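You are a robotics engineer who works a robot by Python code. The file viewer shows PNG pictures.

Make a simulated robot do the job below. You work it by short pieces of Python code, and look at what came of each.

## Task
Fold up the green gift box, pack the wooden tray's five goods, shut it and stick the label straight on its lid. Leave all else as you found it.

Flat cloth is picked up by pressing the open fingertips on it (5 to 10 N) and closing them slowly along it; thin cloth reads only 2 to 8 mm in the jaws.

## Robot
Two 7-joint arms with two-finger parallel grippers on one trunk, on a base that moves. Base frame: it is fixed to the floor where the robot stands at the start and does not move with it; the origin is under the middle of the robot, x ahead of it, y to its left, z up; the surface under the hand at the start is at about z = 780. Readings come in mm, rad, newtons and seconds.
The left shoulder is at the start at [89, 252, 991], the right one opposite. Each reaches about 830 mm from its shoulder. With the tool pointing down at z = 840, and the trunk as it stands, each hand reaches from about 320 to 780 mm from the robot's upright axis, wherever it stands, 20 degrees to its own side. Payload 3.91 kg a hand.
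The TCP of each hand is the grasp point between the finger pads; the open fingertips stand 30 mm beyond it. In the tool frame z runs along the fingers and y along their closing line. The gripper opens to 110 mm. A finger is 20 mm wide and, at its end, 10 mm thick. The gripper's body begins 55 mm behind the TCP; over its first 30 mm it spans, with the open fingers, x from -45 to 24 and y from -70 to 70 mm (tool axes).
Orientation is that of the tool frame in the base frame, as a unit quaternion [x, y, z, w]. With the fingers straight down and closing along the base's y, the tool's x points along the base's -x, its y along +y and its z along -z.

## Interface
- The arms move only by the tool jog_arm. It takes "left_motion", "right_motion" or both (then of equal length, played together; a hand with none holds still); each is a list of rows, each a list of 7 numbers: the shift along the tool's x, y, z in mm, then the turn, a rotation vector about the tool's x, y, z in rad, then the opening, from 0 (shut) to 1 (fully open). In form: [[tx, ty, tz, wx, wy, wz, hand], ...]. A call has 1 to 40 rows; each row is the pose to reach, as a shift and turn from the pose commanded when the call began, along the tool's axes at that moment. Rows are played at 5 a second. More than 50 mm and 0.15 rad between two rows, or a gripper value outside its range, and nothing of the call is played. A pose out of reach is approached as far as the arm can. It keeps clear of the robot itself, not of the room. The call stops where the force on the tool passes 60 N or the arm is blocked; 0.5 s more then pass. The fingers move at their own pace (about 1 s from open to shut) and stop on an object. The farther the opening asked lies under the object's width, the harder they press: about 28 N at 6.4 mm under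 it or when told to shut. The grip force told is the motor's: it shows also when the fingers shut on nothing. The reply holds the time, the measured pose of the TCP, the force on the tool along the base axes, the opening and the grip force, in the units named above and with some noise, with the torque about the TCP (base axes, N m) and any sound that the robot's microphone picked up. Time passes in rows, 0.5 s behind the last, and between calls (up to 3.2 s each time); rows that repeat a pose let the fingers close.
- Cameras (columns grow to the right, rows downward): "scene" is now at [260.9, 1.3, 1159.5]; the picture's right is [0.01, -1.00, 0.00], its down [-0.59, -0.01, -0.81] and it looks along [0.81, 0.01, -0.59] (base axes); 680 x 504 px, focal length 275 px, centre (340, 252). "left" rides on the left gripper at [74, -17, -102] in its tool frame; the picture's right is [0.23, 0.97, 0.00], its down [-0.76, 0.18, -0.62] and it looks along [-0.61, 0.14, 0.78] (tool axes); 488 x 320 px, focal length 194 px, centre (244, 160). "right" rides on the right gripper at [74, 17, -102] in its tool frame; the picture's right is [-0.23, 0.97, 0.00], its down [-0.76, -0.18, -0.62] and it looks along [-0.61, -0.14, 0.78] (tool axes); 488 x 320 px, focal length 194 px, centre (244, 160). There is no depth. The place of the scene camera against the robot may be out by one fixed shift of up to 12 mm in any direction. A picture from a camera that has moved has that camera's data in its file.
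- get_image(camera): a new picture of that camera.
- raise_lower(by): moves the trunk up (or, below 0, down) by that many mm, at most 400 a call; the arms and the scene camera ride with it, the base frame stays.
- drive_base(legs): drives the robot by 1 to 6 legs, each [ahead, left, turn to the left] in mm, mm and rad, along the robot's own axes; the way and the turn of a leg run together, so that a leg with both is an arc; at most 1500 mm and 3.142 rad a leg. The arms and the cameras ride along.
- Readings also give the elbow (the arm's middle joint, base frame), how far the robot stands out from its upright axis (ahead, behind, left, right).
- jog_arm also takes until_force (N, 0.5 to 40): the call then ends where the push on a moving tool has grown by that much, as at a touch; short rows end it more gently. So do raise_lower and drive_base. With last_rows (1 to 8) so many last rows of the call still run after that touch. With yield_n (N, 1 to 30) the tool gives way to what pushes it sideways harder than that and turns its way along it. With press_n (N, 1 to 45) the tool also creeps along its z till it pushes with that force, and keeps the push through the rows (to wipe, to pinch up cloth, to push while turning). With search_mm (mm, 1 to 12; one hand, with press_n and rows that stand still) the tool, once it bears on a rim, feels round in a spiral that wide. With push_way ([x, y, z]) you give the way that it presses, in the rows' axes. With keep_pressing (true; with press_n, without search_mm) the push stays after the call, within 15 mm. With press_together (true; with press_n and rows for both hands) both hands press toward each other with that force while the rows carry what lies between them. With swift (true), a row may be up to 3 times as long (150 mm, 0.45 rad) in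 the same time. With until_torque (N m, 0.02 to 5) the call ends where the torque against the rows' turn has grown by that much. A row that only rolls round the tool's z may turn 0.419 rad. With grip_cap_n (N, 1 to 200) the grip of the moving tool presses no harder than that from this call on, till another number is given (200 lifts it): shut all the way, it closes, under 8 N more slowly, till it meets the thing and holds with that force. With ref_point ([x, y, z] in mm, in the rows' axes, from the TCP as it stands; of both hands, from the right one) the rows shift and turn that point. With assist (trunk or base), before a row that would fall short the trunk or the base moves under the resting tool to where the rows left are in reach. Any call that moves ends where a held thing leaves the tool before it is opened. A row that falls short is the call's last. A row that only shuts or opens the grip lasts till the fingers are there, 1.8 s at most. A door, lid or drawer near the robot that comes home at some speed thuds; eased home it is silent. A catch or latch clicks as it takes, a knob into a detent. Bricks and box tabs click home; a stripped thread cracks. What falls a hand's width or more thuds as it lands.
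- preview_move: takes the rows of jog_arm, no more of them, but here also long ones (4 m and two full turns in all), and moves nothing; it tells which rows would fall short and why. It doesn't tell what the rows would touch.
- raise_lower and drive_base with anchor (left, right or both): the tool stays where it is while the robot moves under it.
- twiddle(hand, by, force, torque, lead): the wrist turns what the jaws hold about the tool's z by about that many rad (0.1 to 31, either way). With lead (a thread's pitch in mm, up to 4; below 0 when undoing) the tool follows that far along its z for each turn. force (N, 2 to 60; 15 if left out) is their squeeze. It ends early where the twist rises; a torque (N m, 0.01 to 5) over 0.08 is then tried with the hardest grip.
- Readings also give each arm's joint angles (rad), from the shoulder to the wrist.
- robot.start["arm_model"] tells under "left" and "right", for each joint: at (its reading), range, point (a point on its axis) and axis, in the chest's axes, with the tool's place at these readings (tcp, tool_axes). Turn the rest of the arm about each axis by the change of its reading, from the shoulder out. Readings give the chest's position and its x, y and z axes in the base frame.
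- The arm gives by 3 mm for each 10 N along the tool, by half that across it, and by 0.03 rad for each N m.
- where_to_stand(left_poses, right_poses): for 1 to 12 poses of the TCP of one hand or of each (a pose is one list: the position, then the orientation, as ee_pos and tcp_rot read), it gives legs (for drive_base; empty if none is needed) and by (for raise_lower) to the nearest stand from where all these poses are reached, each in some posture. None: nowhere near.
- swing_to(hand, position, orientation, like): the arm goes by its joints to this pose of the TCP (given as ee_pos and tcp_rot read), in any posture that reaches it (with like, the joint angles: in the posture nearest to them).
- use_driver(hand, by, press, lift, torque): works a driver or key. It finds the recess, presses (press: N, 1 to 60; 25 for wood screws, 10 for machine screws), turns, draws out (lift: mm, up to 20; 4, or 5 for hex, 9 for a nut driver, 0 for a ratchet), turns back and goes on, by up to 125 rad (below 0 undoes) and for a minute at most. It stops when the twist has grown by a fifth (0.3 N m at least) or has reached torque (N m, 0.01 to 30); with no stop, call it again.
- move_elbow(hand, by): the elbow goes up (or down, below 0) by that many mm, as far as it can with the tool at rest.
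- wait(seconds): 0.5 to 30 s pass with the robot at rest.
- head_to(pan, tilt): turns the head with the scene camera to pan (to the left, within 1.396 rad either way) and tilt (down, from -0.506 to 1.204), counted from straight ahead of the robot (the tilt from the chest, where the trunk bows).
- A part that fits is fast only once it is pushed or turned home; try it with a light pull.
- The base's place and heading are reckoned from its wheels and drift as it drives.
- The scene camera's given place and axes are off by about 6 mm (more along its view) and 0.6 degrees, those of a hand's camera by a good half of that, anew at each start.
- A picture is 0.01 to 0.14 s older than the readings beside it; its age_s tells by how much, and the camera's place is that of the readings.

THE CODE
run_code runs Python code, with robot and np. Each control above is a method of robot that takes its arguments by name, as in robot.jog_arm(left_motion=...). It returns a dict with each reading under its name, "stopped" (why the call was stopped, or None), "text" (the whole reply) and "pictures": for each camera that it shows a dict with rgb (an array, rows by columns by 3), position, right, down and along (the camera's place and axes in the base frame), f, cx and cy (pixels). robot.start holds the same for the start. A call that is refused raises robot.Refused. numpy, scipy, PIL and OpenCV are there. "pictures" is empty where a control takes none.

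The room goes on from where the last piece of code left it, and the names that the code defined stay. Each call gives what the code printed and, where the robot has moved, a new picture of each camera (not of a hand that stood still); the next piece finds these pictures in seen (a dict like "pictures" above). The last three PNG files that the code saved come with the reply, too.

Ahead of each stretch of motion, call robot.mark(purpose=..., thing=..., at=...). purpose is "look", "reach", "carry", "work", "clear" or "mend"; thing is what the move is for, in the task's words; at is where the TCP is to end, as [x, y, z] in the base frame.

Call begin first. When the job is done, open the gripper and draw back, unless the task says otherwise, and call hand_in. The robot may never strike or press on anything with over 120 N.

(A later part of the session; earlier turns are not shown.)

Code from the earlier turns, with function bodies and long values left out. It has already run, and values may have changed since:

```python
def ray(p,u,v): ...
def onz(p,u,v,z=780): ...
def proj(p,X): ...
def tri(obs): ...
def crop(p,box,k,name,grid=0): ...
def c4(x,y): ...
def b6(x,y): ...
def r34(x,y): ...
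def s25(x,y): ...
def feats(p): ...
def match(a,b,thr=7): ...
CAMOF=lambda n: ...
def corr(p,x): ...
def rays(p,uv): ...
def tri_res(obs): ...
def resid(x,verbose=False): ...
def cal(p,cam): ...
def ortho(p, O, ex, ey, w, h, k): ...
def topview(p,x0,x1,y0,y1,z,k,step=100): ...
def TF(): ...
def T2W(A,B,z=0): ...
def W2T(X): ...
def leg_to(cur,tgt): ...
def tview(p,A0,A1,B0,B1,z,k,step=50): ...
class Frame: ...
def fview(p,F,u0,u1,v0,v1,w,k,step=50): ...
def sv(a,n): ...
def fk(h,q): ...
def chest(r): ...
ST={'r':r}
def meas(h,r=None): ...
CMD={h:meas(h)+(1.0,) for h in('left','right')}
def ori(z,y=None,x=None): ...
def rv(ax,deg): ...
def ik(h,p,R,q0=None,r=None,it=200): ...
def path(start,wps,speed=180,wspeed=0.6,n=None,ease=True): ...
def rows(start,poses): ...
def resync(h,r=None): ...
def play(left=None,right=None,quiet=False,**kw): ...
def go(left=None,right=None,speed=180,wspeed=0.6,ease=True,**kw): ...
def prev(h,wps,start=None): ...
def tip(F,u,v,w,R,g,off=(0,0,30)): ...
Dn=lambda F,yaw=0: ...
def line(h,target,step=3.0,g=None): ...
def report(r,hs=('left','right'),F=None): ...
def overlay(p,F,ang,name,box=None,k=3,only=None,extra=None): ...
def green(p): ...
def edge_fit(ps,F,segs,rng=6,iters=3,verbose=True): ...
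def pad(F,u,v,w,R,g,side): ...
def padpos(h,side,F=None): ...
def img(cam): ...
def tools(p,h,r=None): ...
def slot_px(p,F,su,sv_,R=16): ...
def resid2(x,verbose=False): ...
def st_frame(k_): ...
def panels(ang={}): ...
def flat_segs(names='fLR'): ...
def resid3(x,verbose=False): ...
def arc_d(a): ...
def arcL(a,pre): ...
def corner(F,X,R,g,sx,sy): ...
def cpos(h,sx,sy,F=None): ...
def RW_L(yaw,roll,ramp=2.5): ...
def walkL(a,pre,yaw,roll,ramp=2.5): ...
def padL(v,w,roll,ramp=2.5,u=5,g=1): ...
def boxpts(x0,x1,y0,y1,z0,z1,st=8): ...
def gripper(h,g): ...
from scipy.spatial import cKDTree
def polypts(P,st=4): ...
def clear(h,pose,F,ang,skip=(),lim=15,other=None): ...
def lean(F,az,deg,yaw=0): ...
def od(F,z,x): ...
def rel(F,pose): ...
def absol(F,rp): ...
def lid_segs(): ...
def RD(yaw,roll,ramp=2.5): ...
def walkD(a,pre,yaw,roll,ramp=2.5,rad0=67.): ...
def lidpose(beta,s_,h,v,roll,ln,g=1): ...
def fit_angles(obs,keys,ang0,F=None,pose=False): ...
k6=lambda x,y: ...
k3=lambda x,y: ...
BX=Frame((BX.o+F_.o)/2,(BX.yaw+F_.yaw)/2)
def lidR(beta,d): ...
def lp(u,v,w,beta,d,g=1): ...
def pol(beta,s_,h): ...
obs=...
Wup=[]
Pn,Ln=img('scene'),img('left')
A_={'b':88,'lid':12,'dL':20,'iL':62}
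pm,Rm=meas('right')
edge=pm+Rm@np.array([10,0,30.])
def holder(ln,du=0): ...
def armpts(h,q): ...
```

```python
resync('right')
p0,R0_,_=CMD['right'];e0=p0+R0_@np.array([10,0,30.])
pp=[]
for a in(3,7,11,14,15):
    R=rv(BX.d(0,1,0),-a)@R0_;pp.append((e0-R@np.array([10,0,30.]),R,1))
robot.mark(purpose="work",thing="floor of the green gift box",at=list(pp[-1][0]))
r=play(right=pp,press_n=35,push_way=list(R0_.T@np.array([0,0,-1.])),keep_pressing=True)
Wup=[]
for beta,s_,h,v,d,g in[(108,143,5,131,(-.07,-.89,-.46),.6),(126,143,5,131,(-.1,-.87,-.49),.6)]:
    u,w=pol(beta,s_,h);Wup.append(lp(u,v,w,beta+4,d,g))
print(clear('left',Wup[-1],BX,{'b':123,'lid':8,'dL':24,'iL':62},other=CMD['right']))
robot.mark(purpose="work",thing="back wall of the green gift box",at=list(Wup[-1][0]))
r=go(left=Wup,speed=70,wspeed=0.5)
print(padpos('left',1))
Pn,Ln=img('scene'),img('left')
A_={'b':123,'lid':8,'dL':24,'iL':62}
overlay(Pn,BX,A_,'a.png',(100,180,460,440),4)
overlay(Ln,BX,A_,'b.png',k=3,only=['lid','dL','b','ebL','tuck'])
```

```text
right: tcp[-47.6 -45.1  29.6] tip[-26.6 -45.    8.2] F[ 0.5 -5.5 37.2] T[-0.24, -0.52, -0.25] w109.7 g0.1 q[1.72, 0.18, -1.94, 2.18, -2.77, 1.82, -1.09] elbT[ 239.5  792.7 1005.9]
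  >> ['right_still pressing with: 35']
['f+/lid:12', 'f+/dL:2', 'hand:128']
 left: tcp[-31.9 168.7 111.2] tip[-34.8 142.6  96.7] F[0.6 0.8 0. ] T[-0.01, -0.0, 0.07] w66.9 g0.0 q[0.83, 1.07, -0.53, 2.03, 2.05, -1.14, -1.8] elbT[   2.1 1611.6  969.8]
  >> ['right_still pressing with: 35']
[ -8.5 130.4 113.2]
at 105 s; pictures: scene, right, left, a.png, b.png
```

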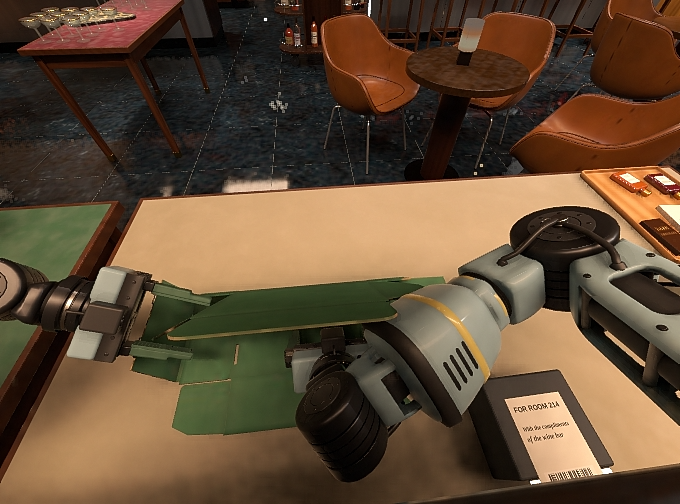

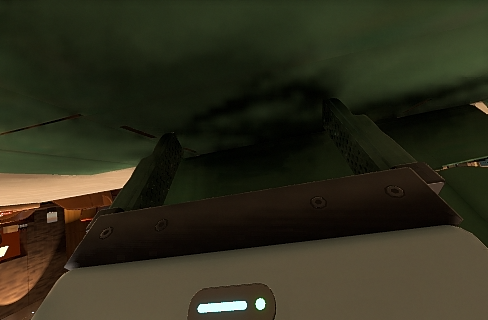

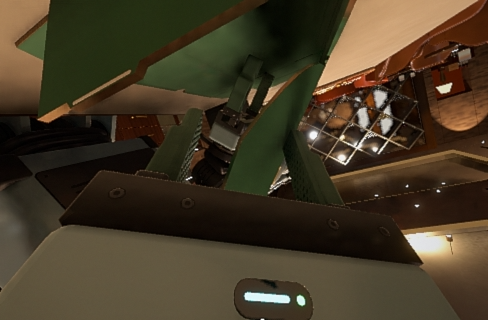

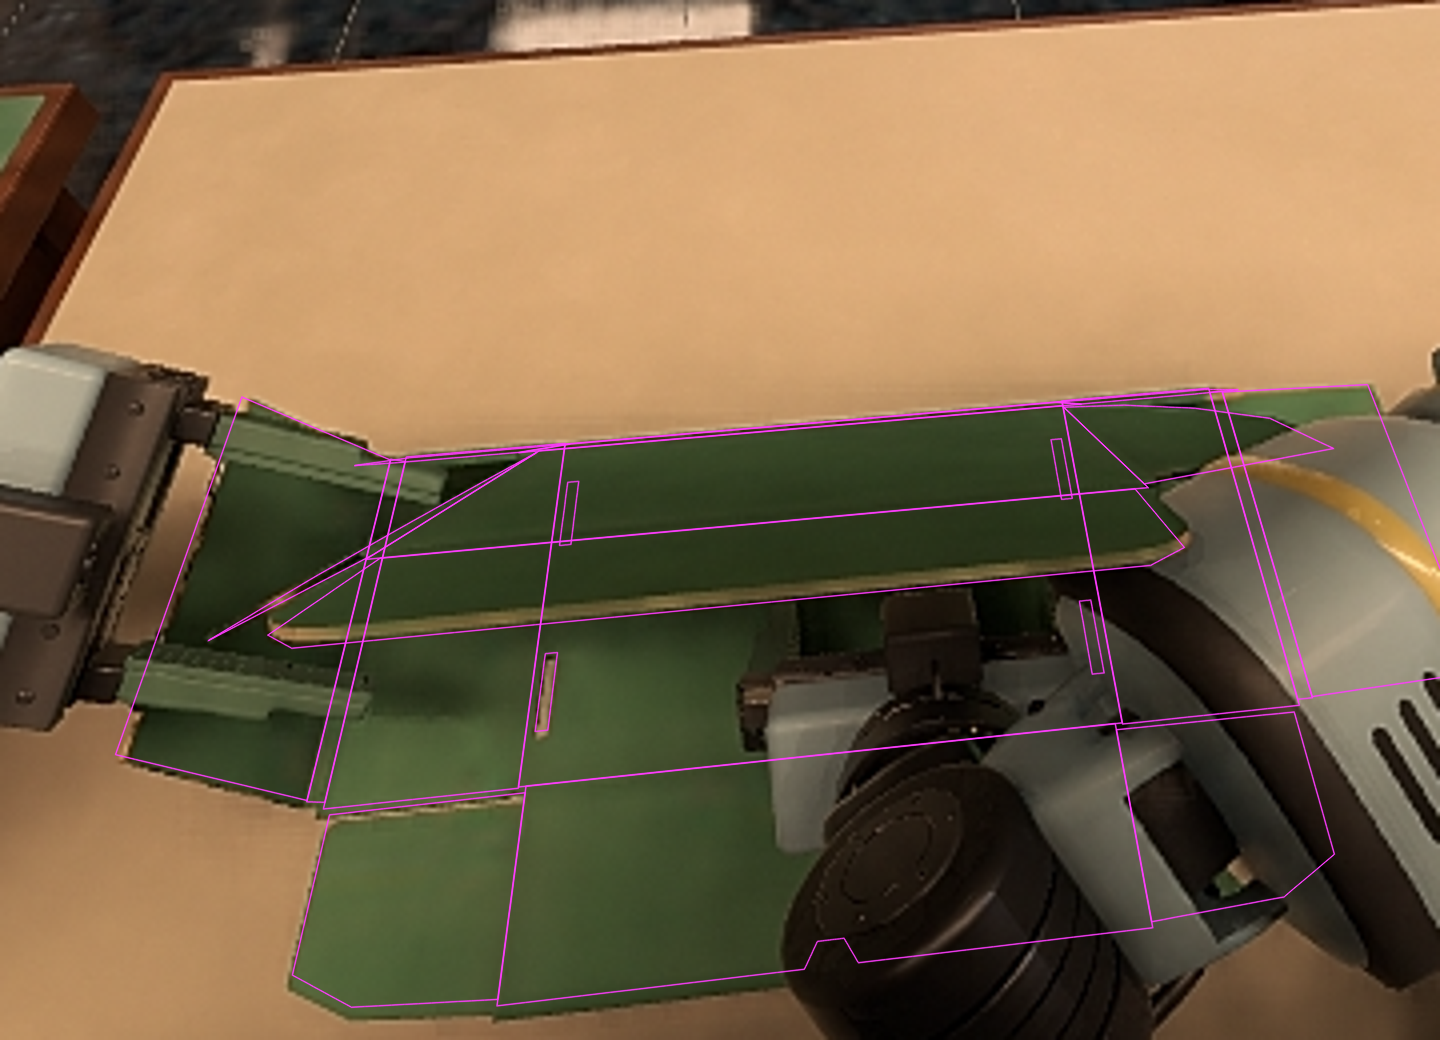

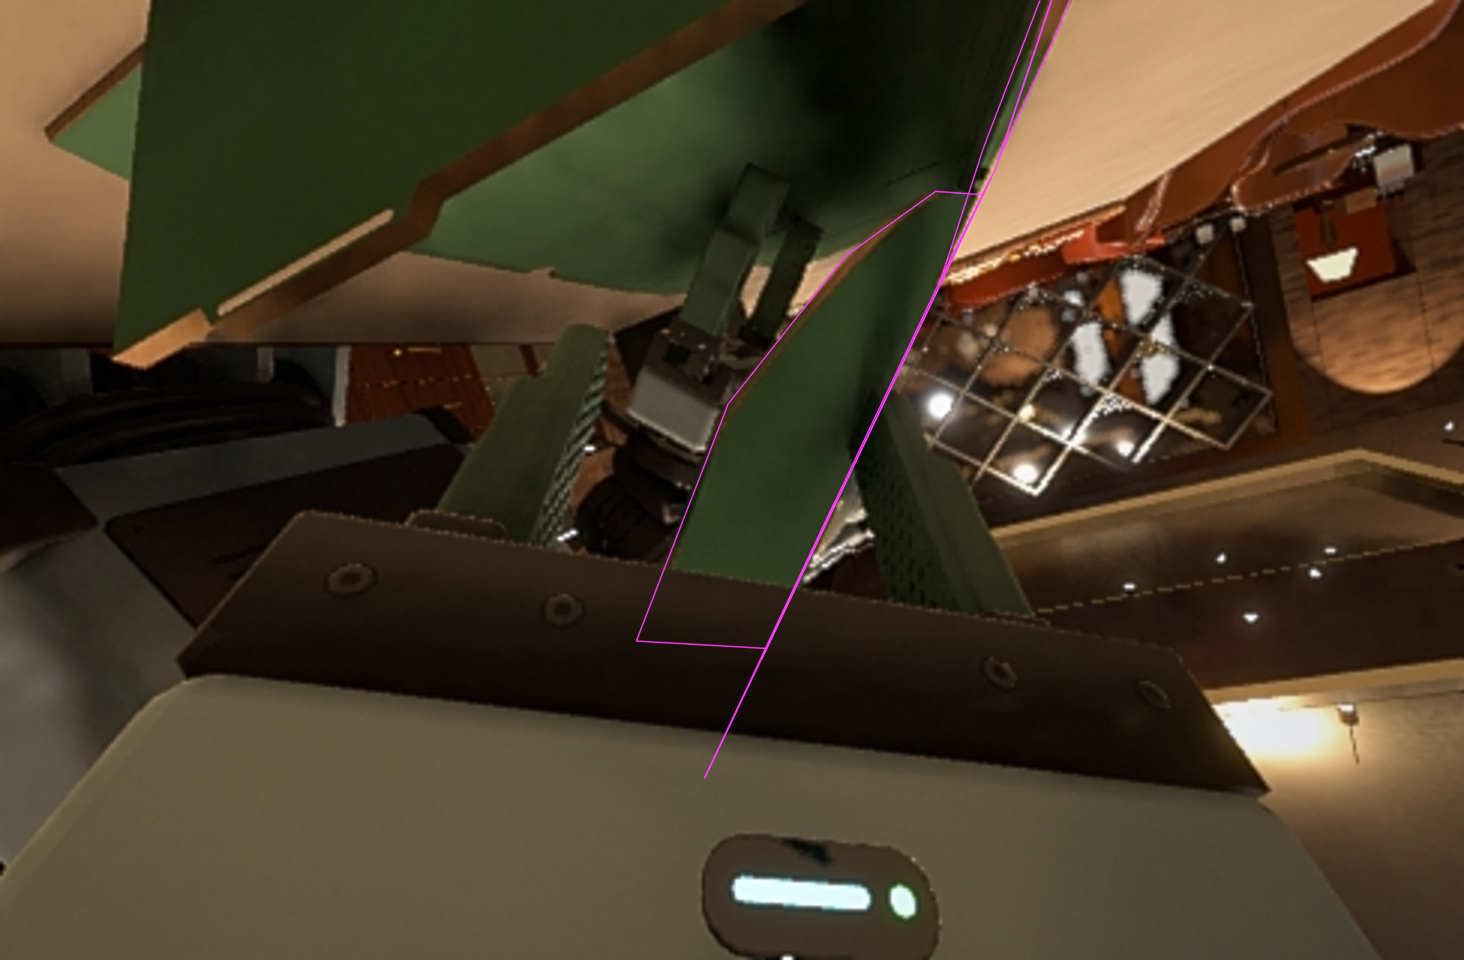

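```python
u,w=pol(132,143,5);t=lp(u,131,w,132,(-.1,-.85,-.52),.6)
print(clear('left',t,BX,{'b':129,'lid':8,'dL':24,'iL':62},other=CMD['right']))
r=go(left=[t],speed=40)
print(padpos('left',1))
Pa=img('scene');overlay(Pa,BX,{'b':129,'lid':7,'dL':24,'iL':62},'a.png',(100,180,460,440),4,only=['lid','tuck','dR','dL','b'])
Wb=[]
for beta,s_,h,v,d,g in[(108,143,3,133,(-.07,-.89,-.46),.7),(72,143,-3,135,(0,-.9,-.43),.95)]:
    u,w=pol(beta,s_,h);Wb.append(lp(u,v,w,beta+8,d,g))
robot.mark(purpose="clear",thing="back wall of the green gift box",at=list(Wb[-1][0]))
r=go(left=Wb,speed=110)
Pn,Ln=img('scene'),img('left')
A_={'b':85,'lid':0,'dL':8,'iL':62}
overlay(Pn,BX,A_,'b.png',(130,110,440,340),5)
overlay(Ln,BX,A_,'c.png',k=3,only=['lid','dL','b','ebL','tuck'])
```

```text
['f+/lid:12', 'body/iL:12', 'f+/dL:2', 'hand:120']
 left: tcp[-41.  169.6 106.3] tip[-43.7 144.   91. ] F[ 4.7 -0.6  4.1] T[-0.24, -0.03, 0.21] w67.6 g3.0 q[0.8, 1.09, -0.53, 2.06, 2.02, -1.12, -1.82] elbT[  -4.4 1615.4  973.5]
  >> ['right_still pressing with: 35']
[-17.6 131.  108.1]
 left: tcp[ 75.1 158.3 156.8] tip[ 75.1 131.2 144. ] F[-0.1  0.6 -0.1] T[0.02, -0.03, 0.01] w103.8 g0.1 q[1.17, 0.91, -0.67, 1.74, 2.08, -1.18, -0.97] elbT[  78.3 1576.9  969.1]
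  >> ['right_still pressing with: 35']
at 108 s; pictures: scene, left, a.png, b.png, c.png
```

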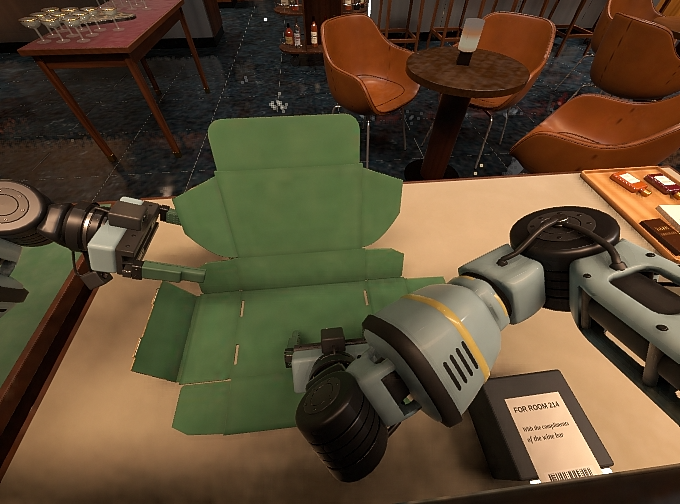

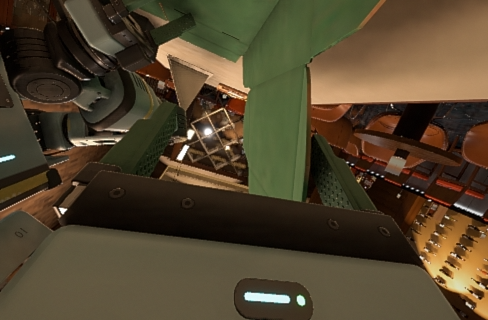

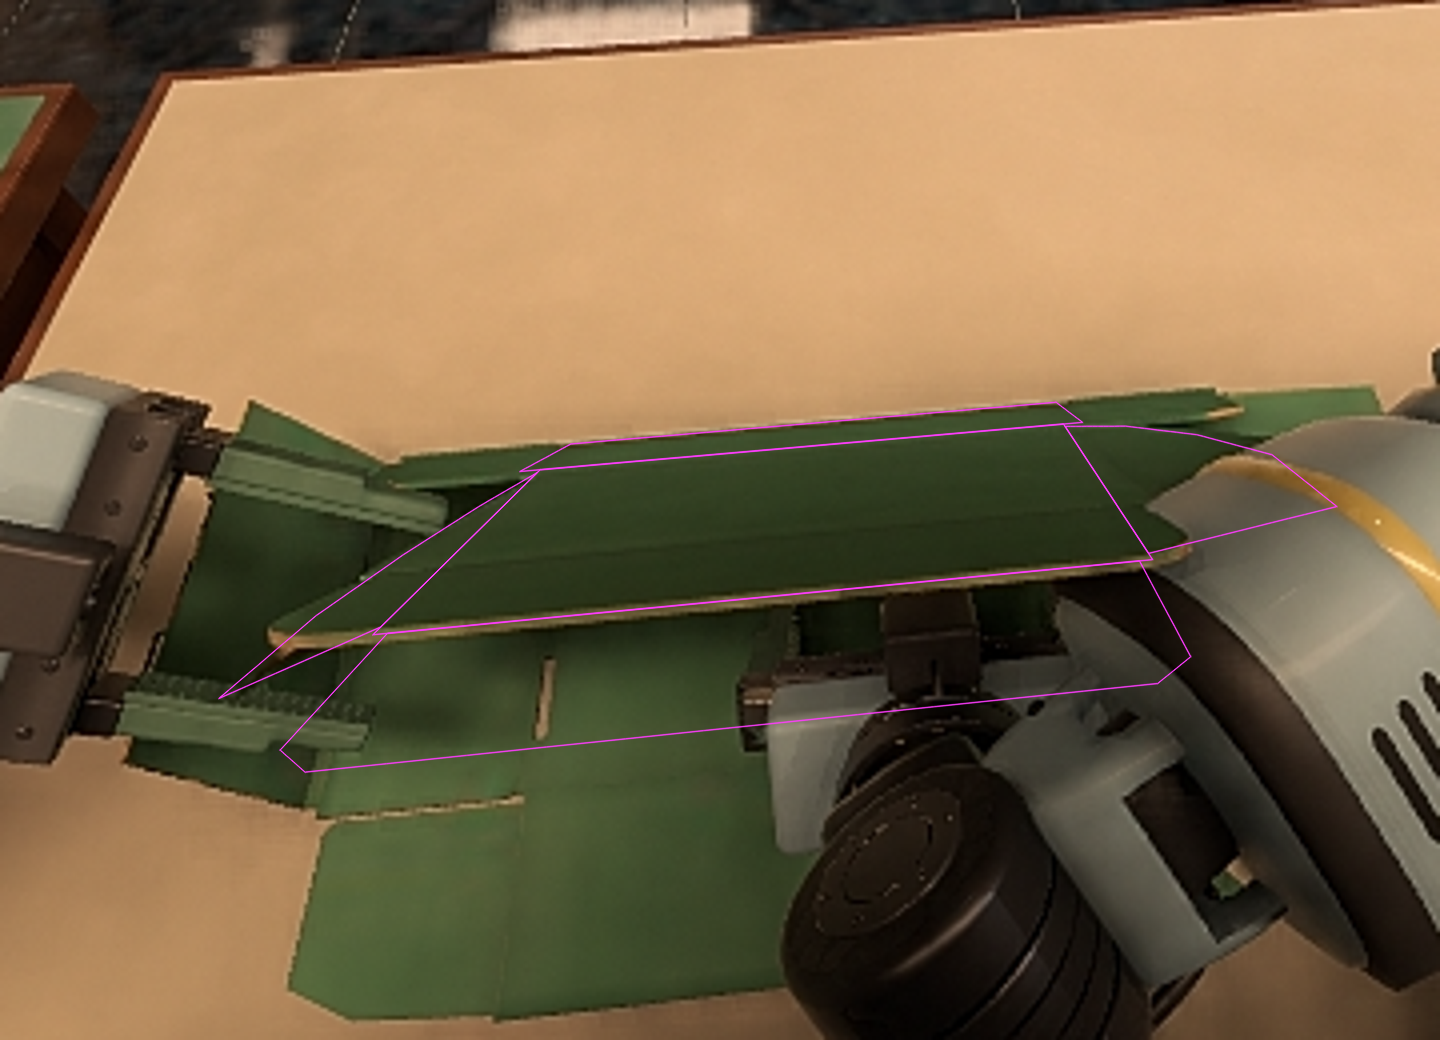

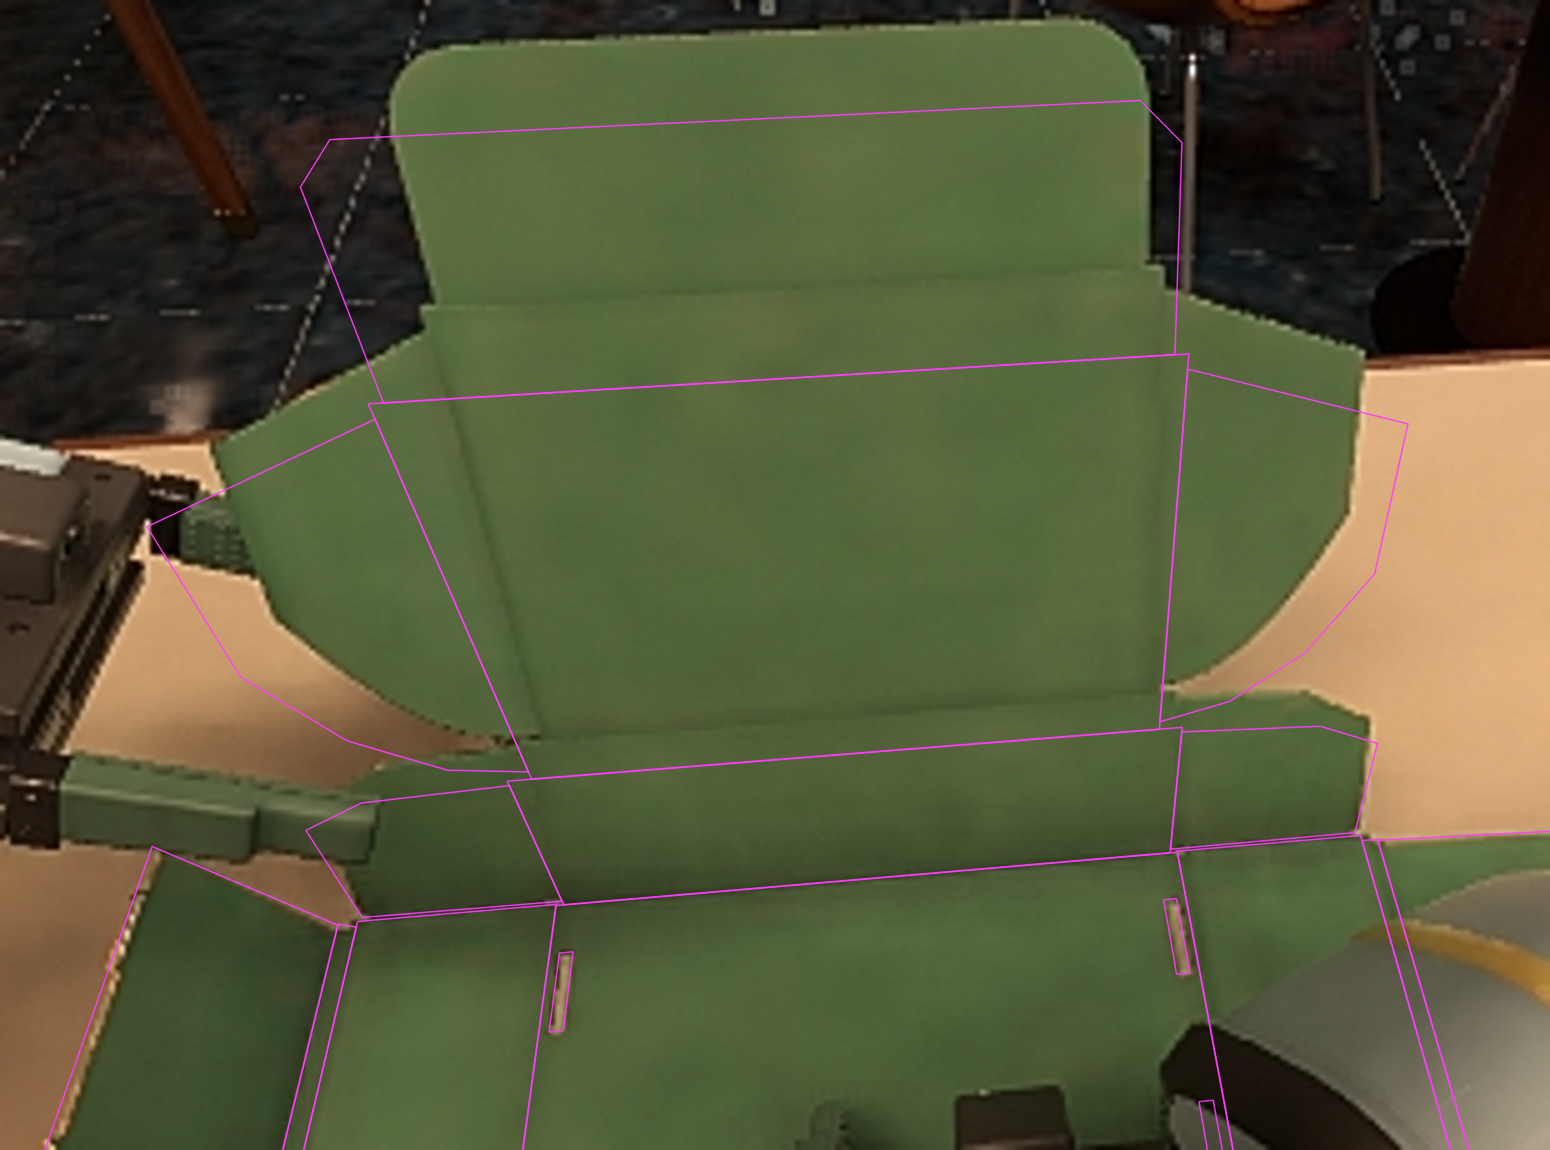

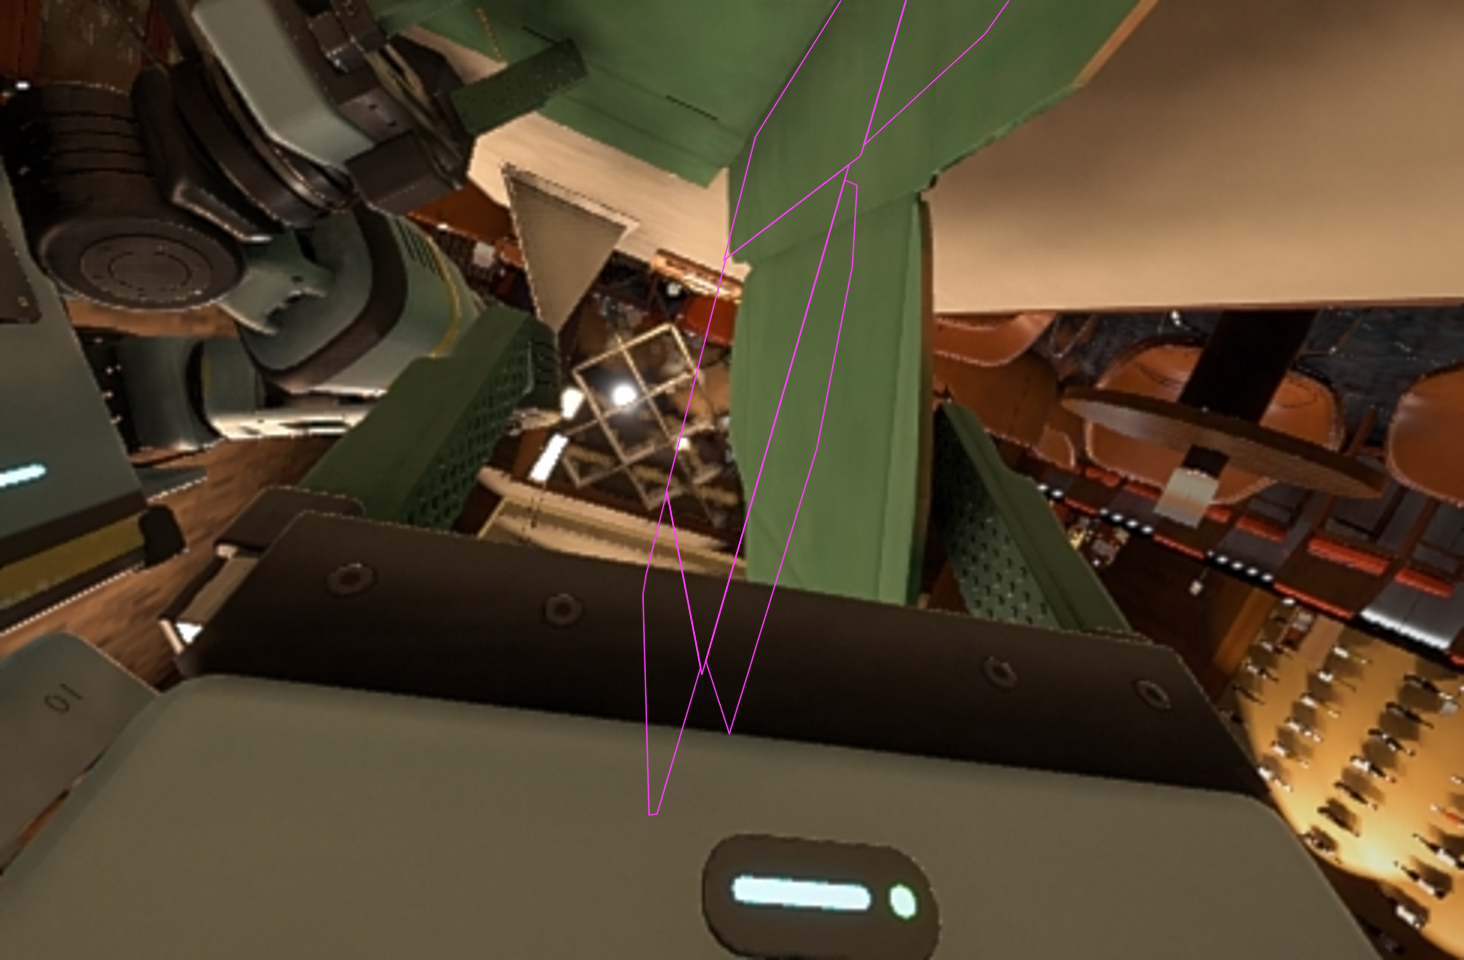

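```python
k5=lambda x,y:(130+x/5-.5,110+y/5-.5)
obs=[(Pn,'dL',4,k5(211,444)),(Pn,'dR',4,k5(1365,352)),(Pn,'lid',2,k5(420,307)),(Pn,'lid',1,k5(1164,266)),(Pn,'ebR',2,k5(1370,717)),(Pn,'ebR',3,k5(1310,691)),(Pn,'b',2,k5(520,741)),(Ln,'b',2,k3(936,185)),(Ln,'ebL',3,k3(1078,85))]
A_,F_=fit_angles(obs,['b','lid','dL','dR'],{'b':70,'lid':0,'dL':5,'iL':62})
print(clear('left',meas('left')+(0.94,),BX,A_))
crop(Ln,(270,90,370,210),9,'a.png')
```

```text
{'b': 69.3, 'lid': 0.6, 'dL': 21.3, 'dR': 5.7} res [-0.8 -0.  -0.3  0.2  0.9  0.8 -2.1  0.7 -0.9 -0.  -0.6  0.6 -0.3  0.4 -0.8 -4.9  1.5 -8.6] 
['f+/dL:2']
at 108 s; pictures: a.png
```

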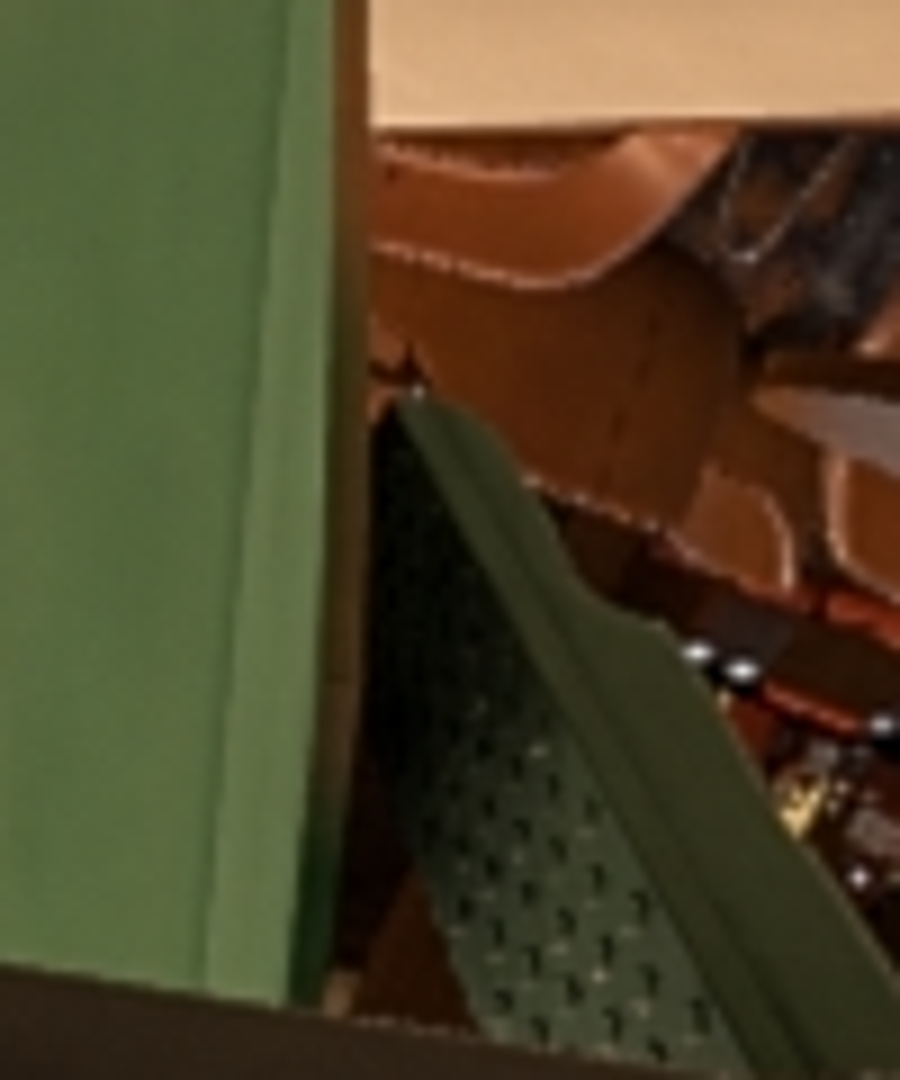

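```python
u,w=pol(50,143,-6);t=lp(u,134,w,58,(0,-.9,-.43),.95)
r=go(left=[t],speed=80)
Pn,Ln=img('scene'),img('left')
A_={'b':55,'lid':0,'dL':15,'iL':62}
overlay(Pn,BX,A_,'b.png',(130,100,440,330),5)
overlay(Ln,BX,A_,'c.png',k=3,only=['lid','dL','b','ebL','tuck'])
```

```text
left: tcp[130.4 150.  142. ] tip[130.4 122.9 129.2] F[ 0.2 -0.7  0.2] T[-0.0, 0.02, 0.04] w104.1 g0.1 q[1.31, 0.77, -0.76, 1.48, 2.06, -1.24, -0.7] elbT[ 121.3 1546.6  966.1]
  >> ['right_still pressing with: 35']
at 110 s; pictures: scene, left, b.png, c.png
```

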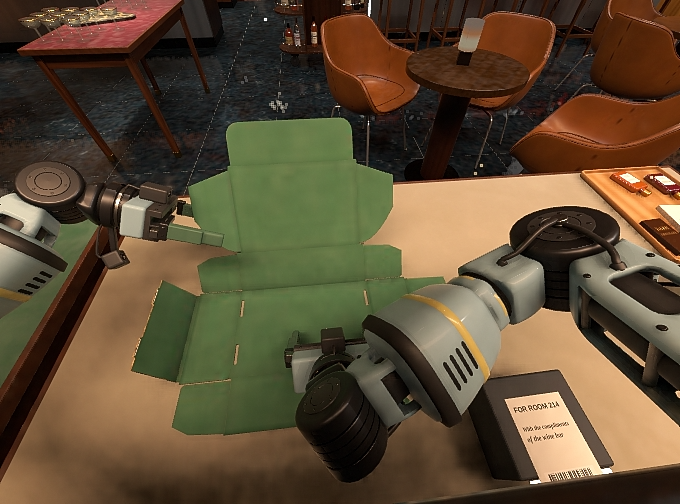

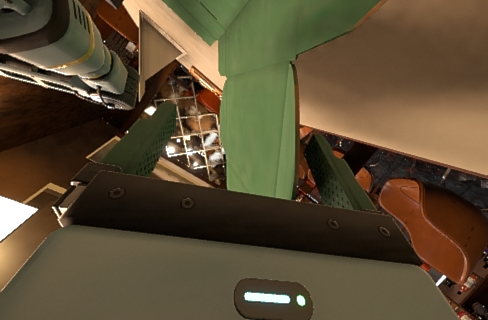

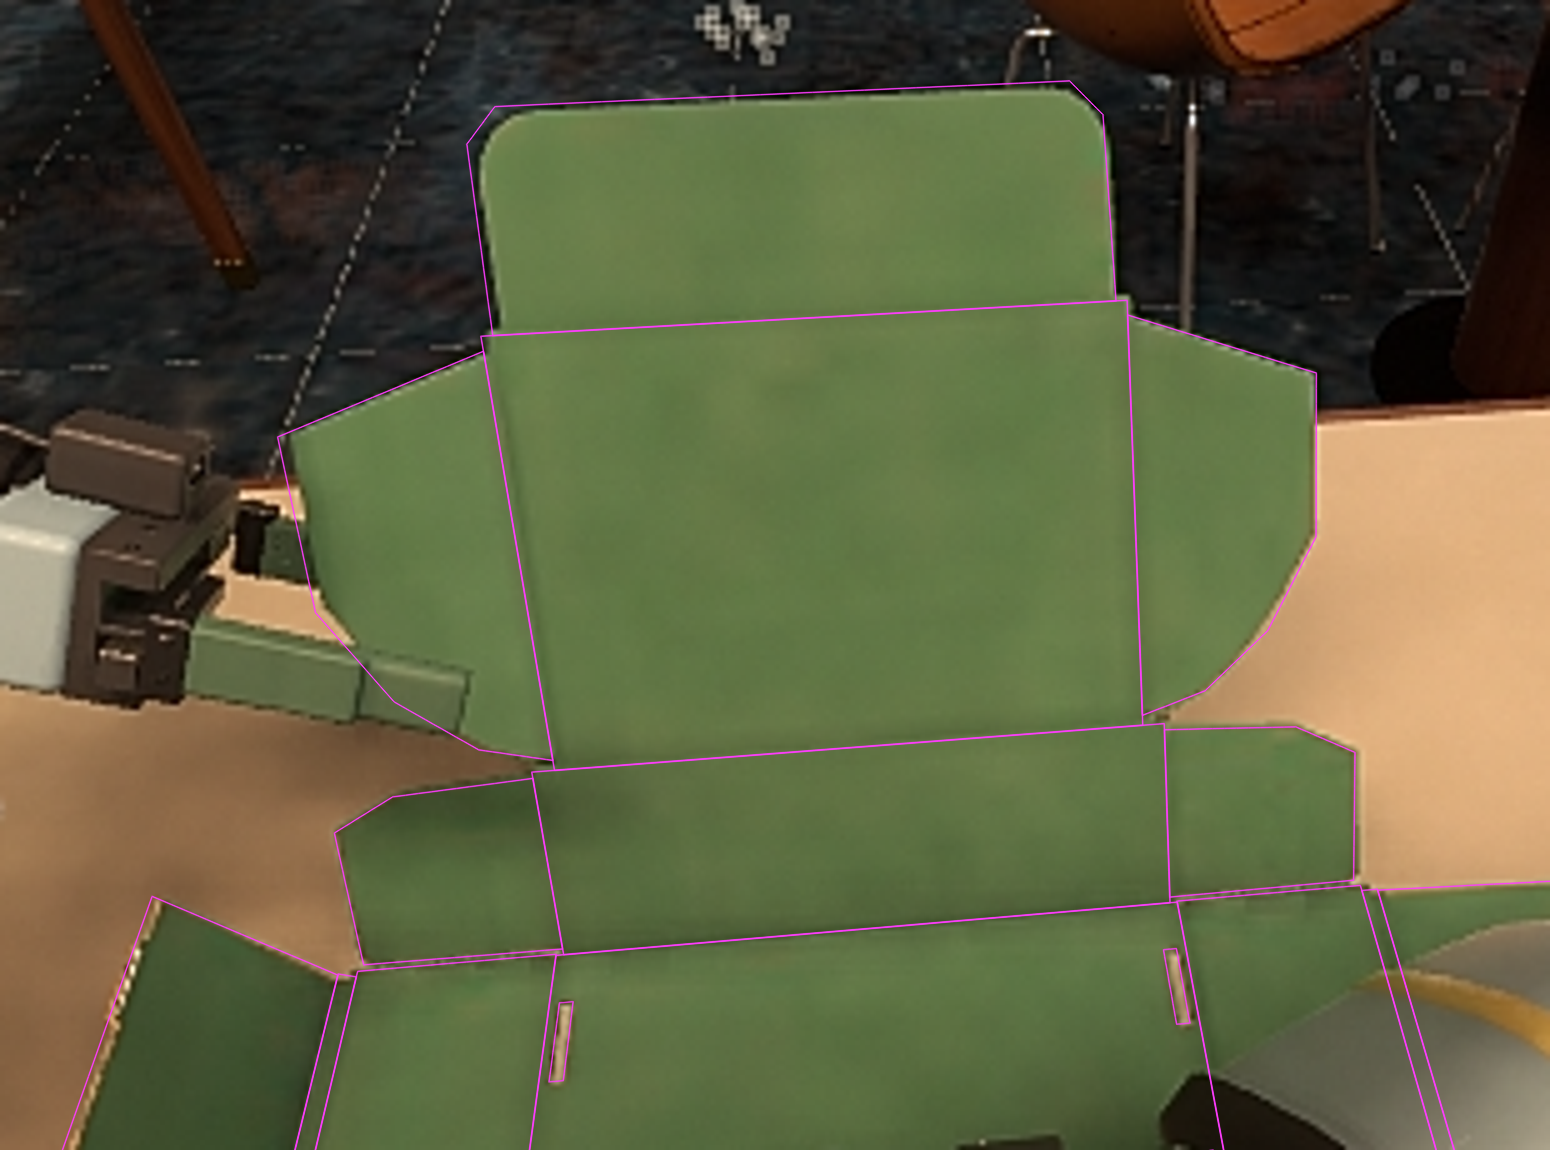

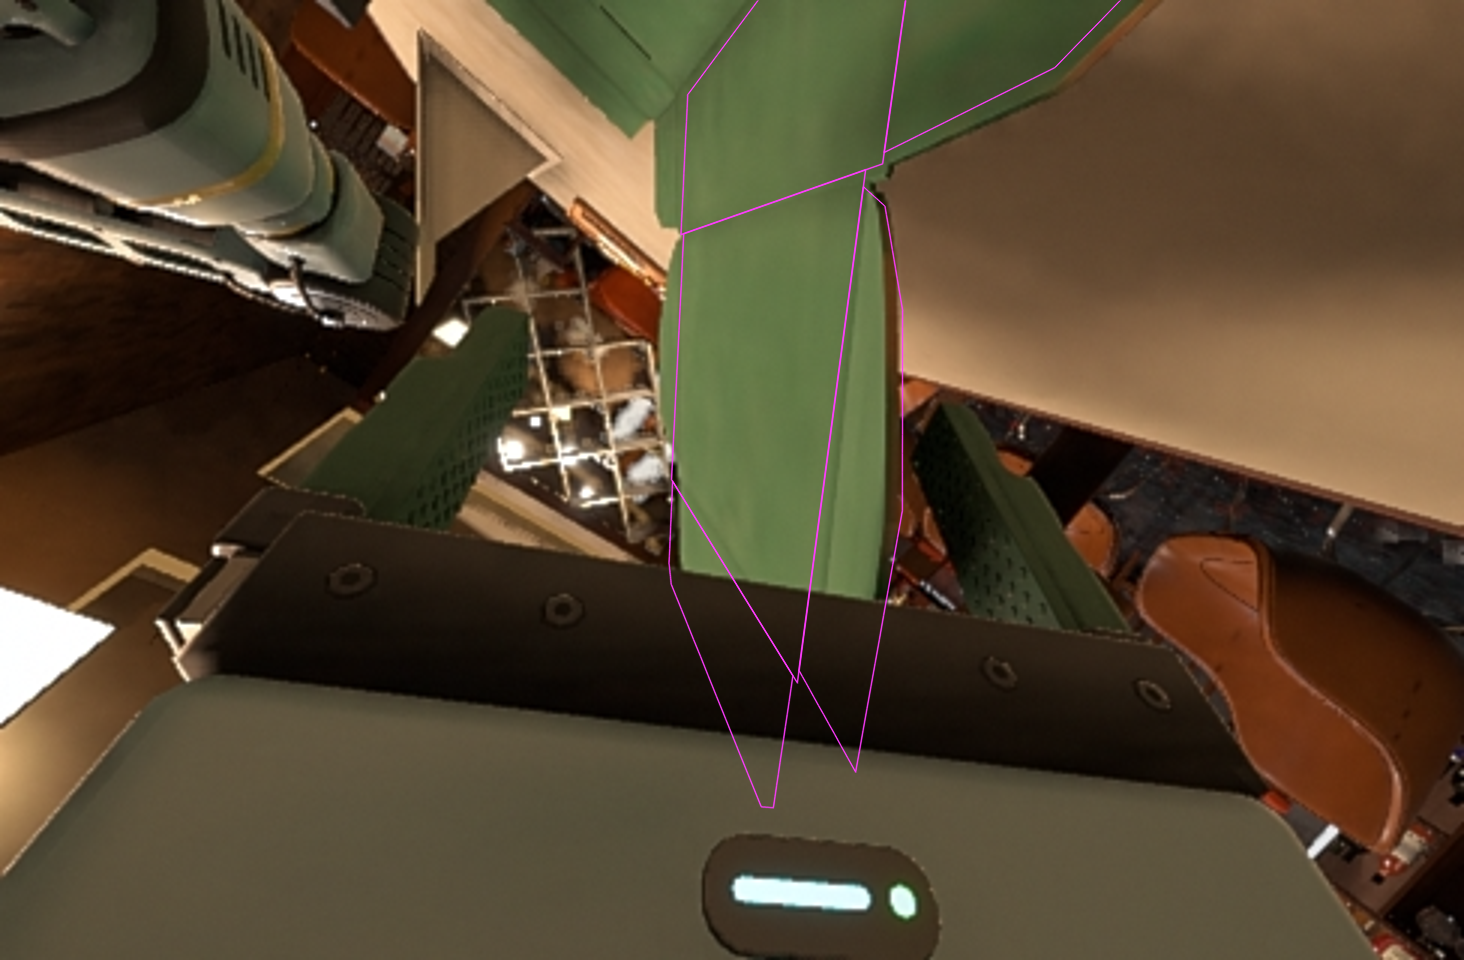

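```python
ANG={'b':56,'lid':-2,'dL':18,'iL':62}
def stickR(d,x=(-1,0,0)): return BX.R@ori(d,x=x)
def st(beta,s_,off,v,d,x=(-1,0,0)):
    u,w=pol(beta,s_,-off);return tip(BX,u,v,w+1.5,stickR(d,x),0)
p0,R0_,g0=CMD['left']
out=(p0-R0_[:,2]*66,rv(R0_[:,2],0)@R0_,0.85)
WA=[out,st(56,125,28,196,(-.05,-.91,-.4)),st(56,92,24,104,(-.1,-.91,-.4))]
WB=[st(75,88,12,102,(-.2,-.87,-.45)),st(100,88,12,102,(-.2,-.8,-.56)),st(130,88,10,102,(-.12,-.6,-.79)),st(150,88,8,102,(-.05,-.42,-.9)),st(165,88,7,102,(0,-.33,-.94))]
HR=tip(BX,0,-250,6,lean(BX,-90,20,-90),1)
q=None
for w_,b in zip(WA+WB,[56,56,56,75,100,130,150,165]):
    q,e,pts=ik('left',w_[0],w_[1],q0=q);print(np.round(q,2).tolist(),round(e,1),W2T(pts[3]),W2T(pts[5]),clear('left',w_,BX,dict(ANG,b=b),other=HR))
q,e,pts=ik('right',HR[0],HR[1]);print(np.round(q,2).tolist(),round(e,1),W2T(pts[3]),W2T(pts[5]))
for b in(90,120,145,165):print(b,clear('right',HR,BX,dict(ANG,b=b),lim=40))
prev('left',WA+WB);prev('right',[tip(BX,-30,-140,50,lean(BX,200,25,-40),1),HR])
```

```text
[1.34, 0.85, -0.71, 1.42, 2.14, -1.36, -0.74] 0.0 [ 110.6 1565.3  989.4] [ 408.6 1497.2 1032.1] ['hand:370']
[1.41, 0.65, -0.75, 0.96, 2.11, -1.53, 0.04] 0.0 [ 153.4 1514.8  976.4] [ 461.5 1514.3  957.9] ['hand:414']
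[1.34, 0.58, -0.8, 1.13, 2.06, -1.38, 0.13] 0.0 [ 152.3 1491.8  949.8] [ 452.2 1421.3  932.4] ['f+/lid:14', 'f-/lid:8', 'f+/dL:14', 'f-/dL:5', 'body/dL:0', 'hand:327']
[1.33, 0.63, -0.79, 1.29, 2.03, -1.44, 0.26] 0.0 [ 144.2 1506.1  953.5] [ 437.4 1410.2  962.4] ['f+/b:5', 'f-/b:10', 'f+/lid:3', 'f-/lid:1', 'f+/ebL:11', 'f+/dL:3', 'f-/dL:1', 'body/dL:1', 'hand:311']
[1.29, 0.71, -0.78, 1.54, 1.92, -1.42, 0.46] 0.0 [ 125.1 1529.9  956.5] [ 400.  1394.6  993.8] ['f+/b:6', 'f-/b:15', 'f+/lid:2', 'f-/lid:3', 'f+/ebL:14', 'f+/dL:2', 'f-/dL:5', 'cam/dL:12', 'hand:302']
[1.25, 0.77, -0.79, 1.88, 1.61, -1.45, 0.82] 0.0 [ 110.  1544.9  957.7] [ 337.6 1349.1 1029.3] ['f+/b:9', 'f+/lid:1', 'f-/lid:2', 'f+/dL:1', 'f-/dL:9', 'hand:300']
[1.23, 0.75, -0.83, 2.03, 1.36, -1.55, 1.01] 0.0 [ 109.5 1537.7  948.2] [ 299.6 1309.2 1031.5] ['f+/b:8', 'f-/b:12', 'f+/lid:1', 'f-/lid:2', 'f+/ebL:14', 'f+/dL:3', 'f-/dL:11', 'hand:278']
[1.19, 0.73, -0.87, 2.09, 1.21, -1.59, 1.09] 0.0 [ 105.8 1532.   937.9] [ 277.9 1288.8 1018.6] ['f+/b:6', 'f-/b:9', 'f+/lid:1', 'f-/lid:4', 'f+/ebL:12', 'f+/dL:2', 'f-/dL:12', 'hand:269']
[1.92, 1.04, -1.84, 2.04, -1.6, 0.97, -0.63] 0.0 [ 120.1  550.8 1091.8] [289.7 788.9 992.7]
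90 ['f+/sR:34', 'f-/sR:34', 'f+/iR:2', 'f-/iR:1', 'f+/table:3', 'f-/table:3']
120 ['f+/sR:34', 'f-/sR:34', 'f+/iR:2', 'f-/iR:1', 'cam/dR:16', 'f+/table:3', 'f-/table:3']
145 ['f+/sR:34', 'f-/sR:34', 'f+/iR:2', 'f-/iR:1', 'f+/table:3', 'f-/table:3']
165 ['f+/sR:34', 'f-/sR:34', 'f+/iR:2', 'f-/iR:1', 'f+/table:3', 'f-/table:3']
left every row is in reach
right every row is in reach
at 110 s; pictures: scene
```

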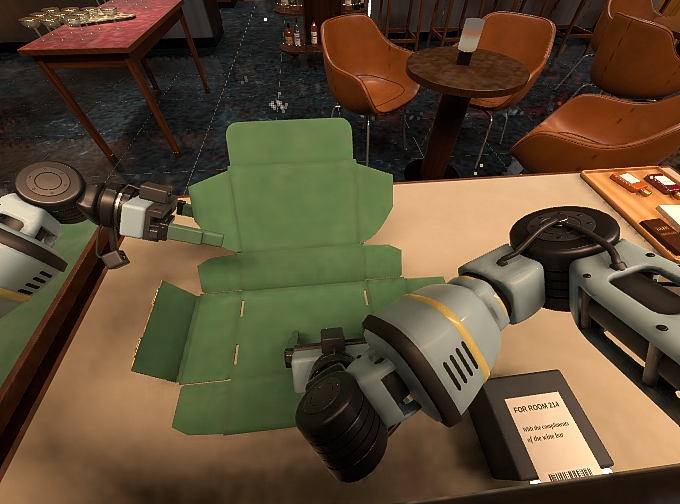

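```python
def mind(h,pose,ang,parts,names):
    p,R,g=pose;G=gripper(h,g);P=panels(ang)
    key=(tuple(sorted(ang.items())),tuple(names))
    if key not in TREE: TREE[key]=cKDTree(np.concatenate([polypts(P[n]) for n in names]))
    X=np.concatenate([BX.inv(p+G[k]@R.T) for k in parts])
    return TREE[key].query(X)[0].min(),X[:,2].min()
TREE={}
for beta,off in((56,22),(75,12),(100,12)):
    res=[]
    for du in(-.1,-.2,-.3,-.4):
        for dw in(-.3,-.38,-.46,-.55):
            for roll in(-30,0,30):
                d=(du,-np.sqrt(1-du*du-dw*dw),dw)
                u,w=pol(beta,86,-off);R=stickR(d);R=rv(R[:,2],roll)@R
                ps=tip(BX,u,106,w+1.5,R,0)
                c,zm=mind('left',ps,dict(ANG,b=beta),['body','cam'],['dL','lid','ebL','b','iL'])
                res.append((round(c),round(zm),du,dw,roll))
    res.sort(reverse=True);print(beta,res[:14])
```

```text
56 [(18, 24, -0.4, -0.3, -30), (13, 33, -0.4, -0.38, -30), (13, 23, -0.3, -0.3, -30), (8, 44, -0.4, -0.46, -30), (8, 32, -0.3, -0.38, -30), (7, 23, -0.2, -0.3, -30), (4, 56, -0.4, -0.55, -30), (3, 42, -0.3, -0.46, -30), (2, 52, -0.1, -0.55, -30), (2, 51, -0.1, -0.55, 30), (2, 51, -0.2, -0.55, 30), (2, 51, -0.3, -0.55, 30), (2, 51, -0.3, -0.55, 0), (2, 42, -0.2, -0.46, 0)]
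75 [(21, 45, -0.4, -0.3, -30), (19, 53, -0.3, -0.38, -30), (18, 54, -0.4, -0.38, -30), (15, 53, -0.2, -0.38, -30), (15, 44, -0.3, -0.3, -30), (14, 44, -0.4, -0.3, 0), (12, 62, -0.2, -0.46, -30), (11, 44, -0.2, -0.3, -30), (10, 52, -0.1, -0.38, -30), (10, 52, -0.4, -0.38, 0), (9, 74, -0.2, -0.55, -30), (9, 63, -0.3, -0.46, -30), (7, 43, -0.1, -0.3, -30), (6, 65, -0.4, -0.46, -30)]
100 [(31, 71, -0.4, -0.46, -30), (29, 68, -0.4, -0.46, 0), (28, 79, -0.4, -0.55, 0), (28, 58, -0.4, -0.38, 30), (27, 84, -0.4, -0.55, -30), (26, 67, -0.4, -0.46, 30), (24, 79, -0.4, -0.55, 30), (24, 70, -0.3, -0.46, -30), (24, 59, -0.4, -0.38, 0), (23, 61, -0.4, -0.38, -30), (22, 79, -0.3, -0.55, 0), (22, 49, -0.4, -0.3, 30), (21, 51, -0.4, -0.3, 0), (20, 69, -0.3, -0.46, 0)]
at 110 s; pictures: none, as the robot has not moved
```

```python
def st(beta,s_,off,v,du,dw,roll):
    d=(du,-np.sqrt(1-du*du-dw*dw),dw);u,w=pol(beta,s_,-off);R=stickR(d);R=rv(R[:,2],roll)@R
    return tip(BX,u,v,w+1.5,R,0)
WA=[out,st(56,120,26,200,-.1,-.36,-35),st(56,90,20,118,-.2,-.32,-35)]
WB=[st(75,90,12,116,-.25,-.37,-30),st(100,90,12,114,-.25,-.52,-15),st(130,90,10,111,-.15,-.77,0),st(150,90,8,109,-.06,-.9,0),st(165,90,7,108,0,-.94,0)]
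q=None
for w_,b in zip(WA+WB,[56,56,56,75,100,130,150,165]):
    q,e,pts=ik('left',w_[0],w_[1],q0=q);print(np.round(q,2).tolist(),round(e,1),W2T(pts[3]),W2T(pts[5]),[c for c in clear('left',w_,BX,dict(ANG,b=b),lim=25) if c[0]!='f'])
prev('left',WA+WB)
print(np.round(BX.R.T@out[1],2).tolist(),np.round(BX.R.T@WA[1][1],2).tolist())
```

```text
[1.34, 0.85, -0.71, 1.42, 2.14, -1.36, -0.74] 0.0 [ 110.6 1565.3  989.4] [ 408.6 1497.2 1032.1] []
[1.43, 0.62, -0.75, 0.85, 2.13, -1.61, 0.58] 0.0 [ 161.2 1505.4  977.3] [ 467.8 1521.3  945.7] []
[1.37, 0.52, -0.8, 0.94, 2.14, -1.55, 0.62] 0.0 [ 165.5 1476.3  953.7] [ 469.5 1439.   915.4] ['body/ebL:23', 'body/dL:13']
[1.34, 0.61, -0.79, 1.18, 2.12, -1.53, 0.68] 0.0 [ 148.4 1500.9  953.6] [ 448.6 1429.7  946.7] ['body/iL:23', 'body/dL:25']
[1.29, 0.71, -0.77, 1.47, 1.99, -1.48, 0.65] 0.0 [ 126.8 1528.3  956.6] [ 410.3 1409.9  986.6] ['cam/dL:25']
[1.24, 0.79, -0.78, 1.85, 1.66, -1.46, 0.77] 0.0 [ 106.1 1549.   958.9] [ 342.7 1362.5 1026.3] []
[1.21, 0.77, -0.82, 2.03, 1.38, -1.55, 0.99] 0.0 [ 104.7 1543.   949.6] [ 299.8 1318.3 1031.4] []
[1.18, 0.75, -0.86, 2.1, 1.22, -1.58, 1.07] 0.0 [ 100.1 1538.1  939.1] [ 275.8 1297.  1018.3] []
left every row is in reach
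[[-0.49, 0.87, -0.0], [0.38, 0.21, -0.9], [-0.79, -0.44, -0.43]] [[-0.82, -0.57, -0.1], [-0.13, 0.35, -0.93], [0.56, -0.74, -0.36]]
at 110 s; pictures: scene
```

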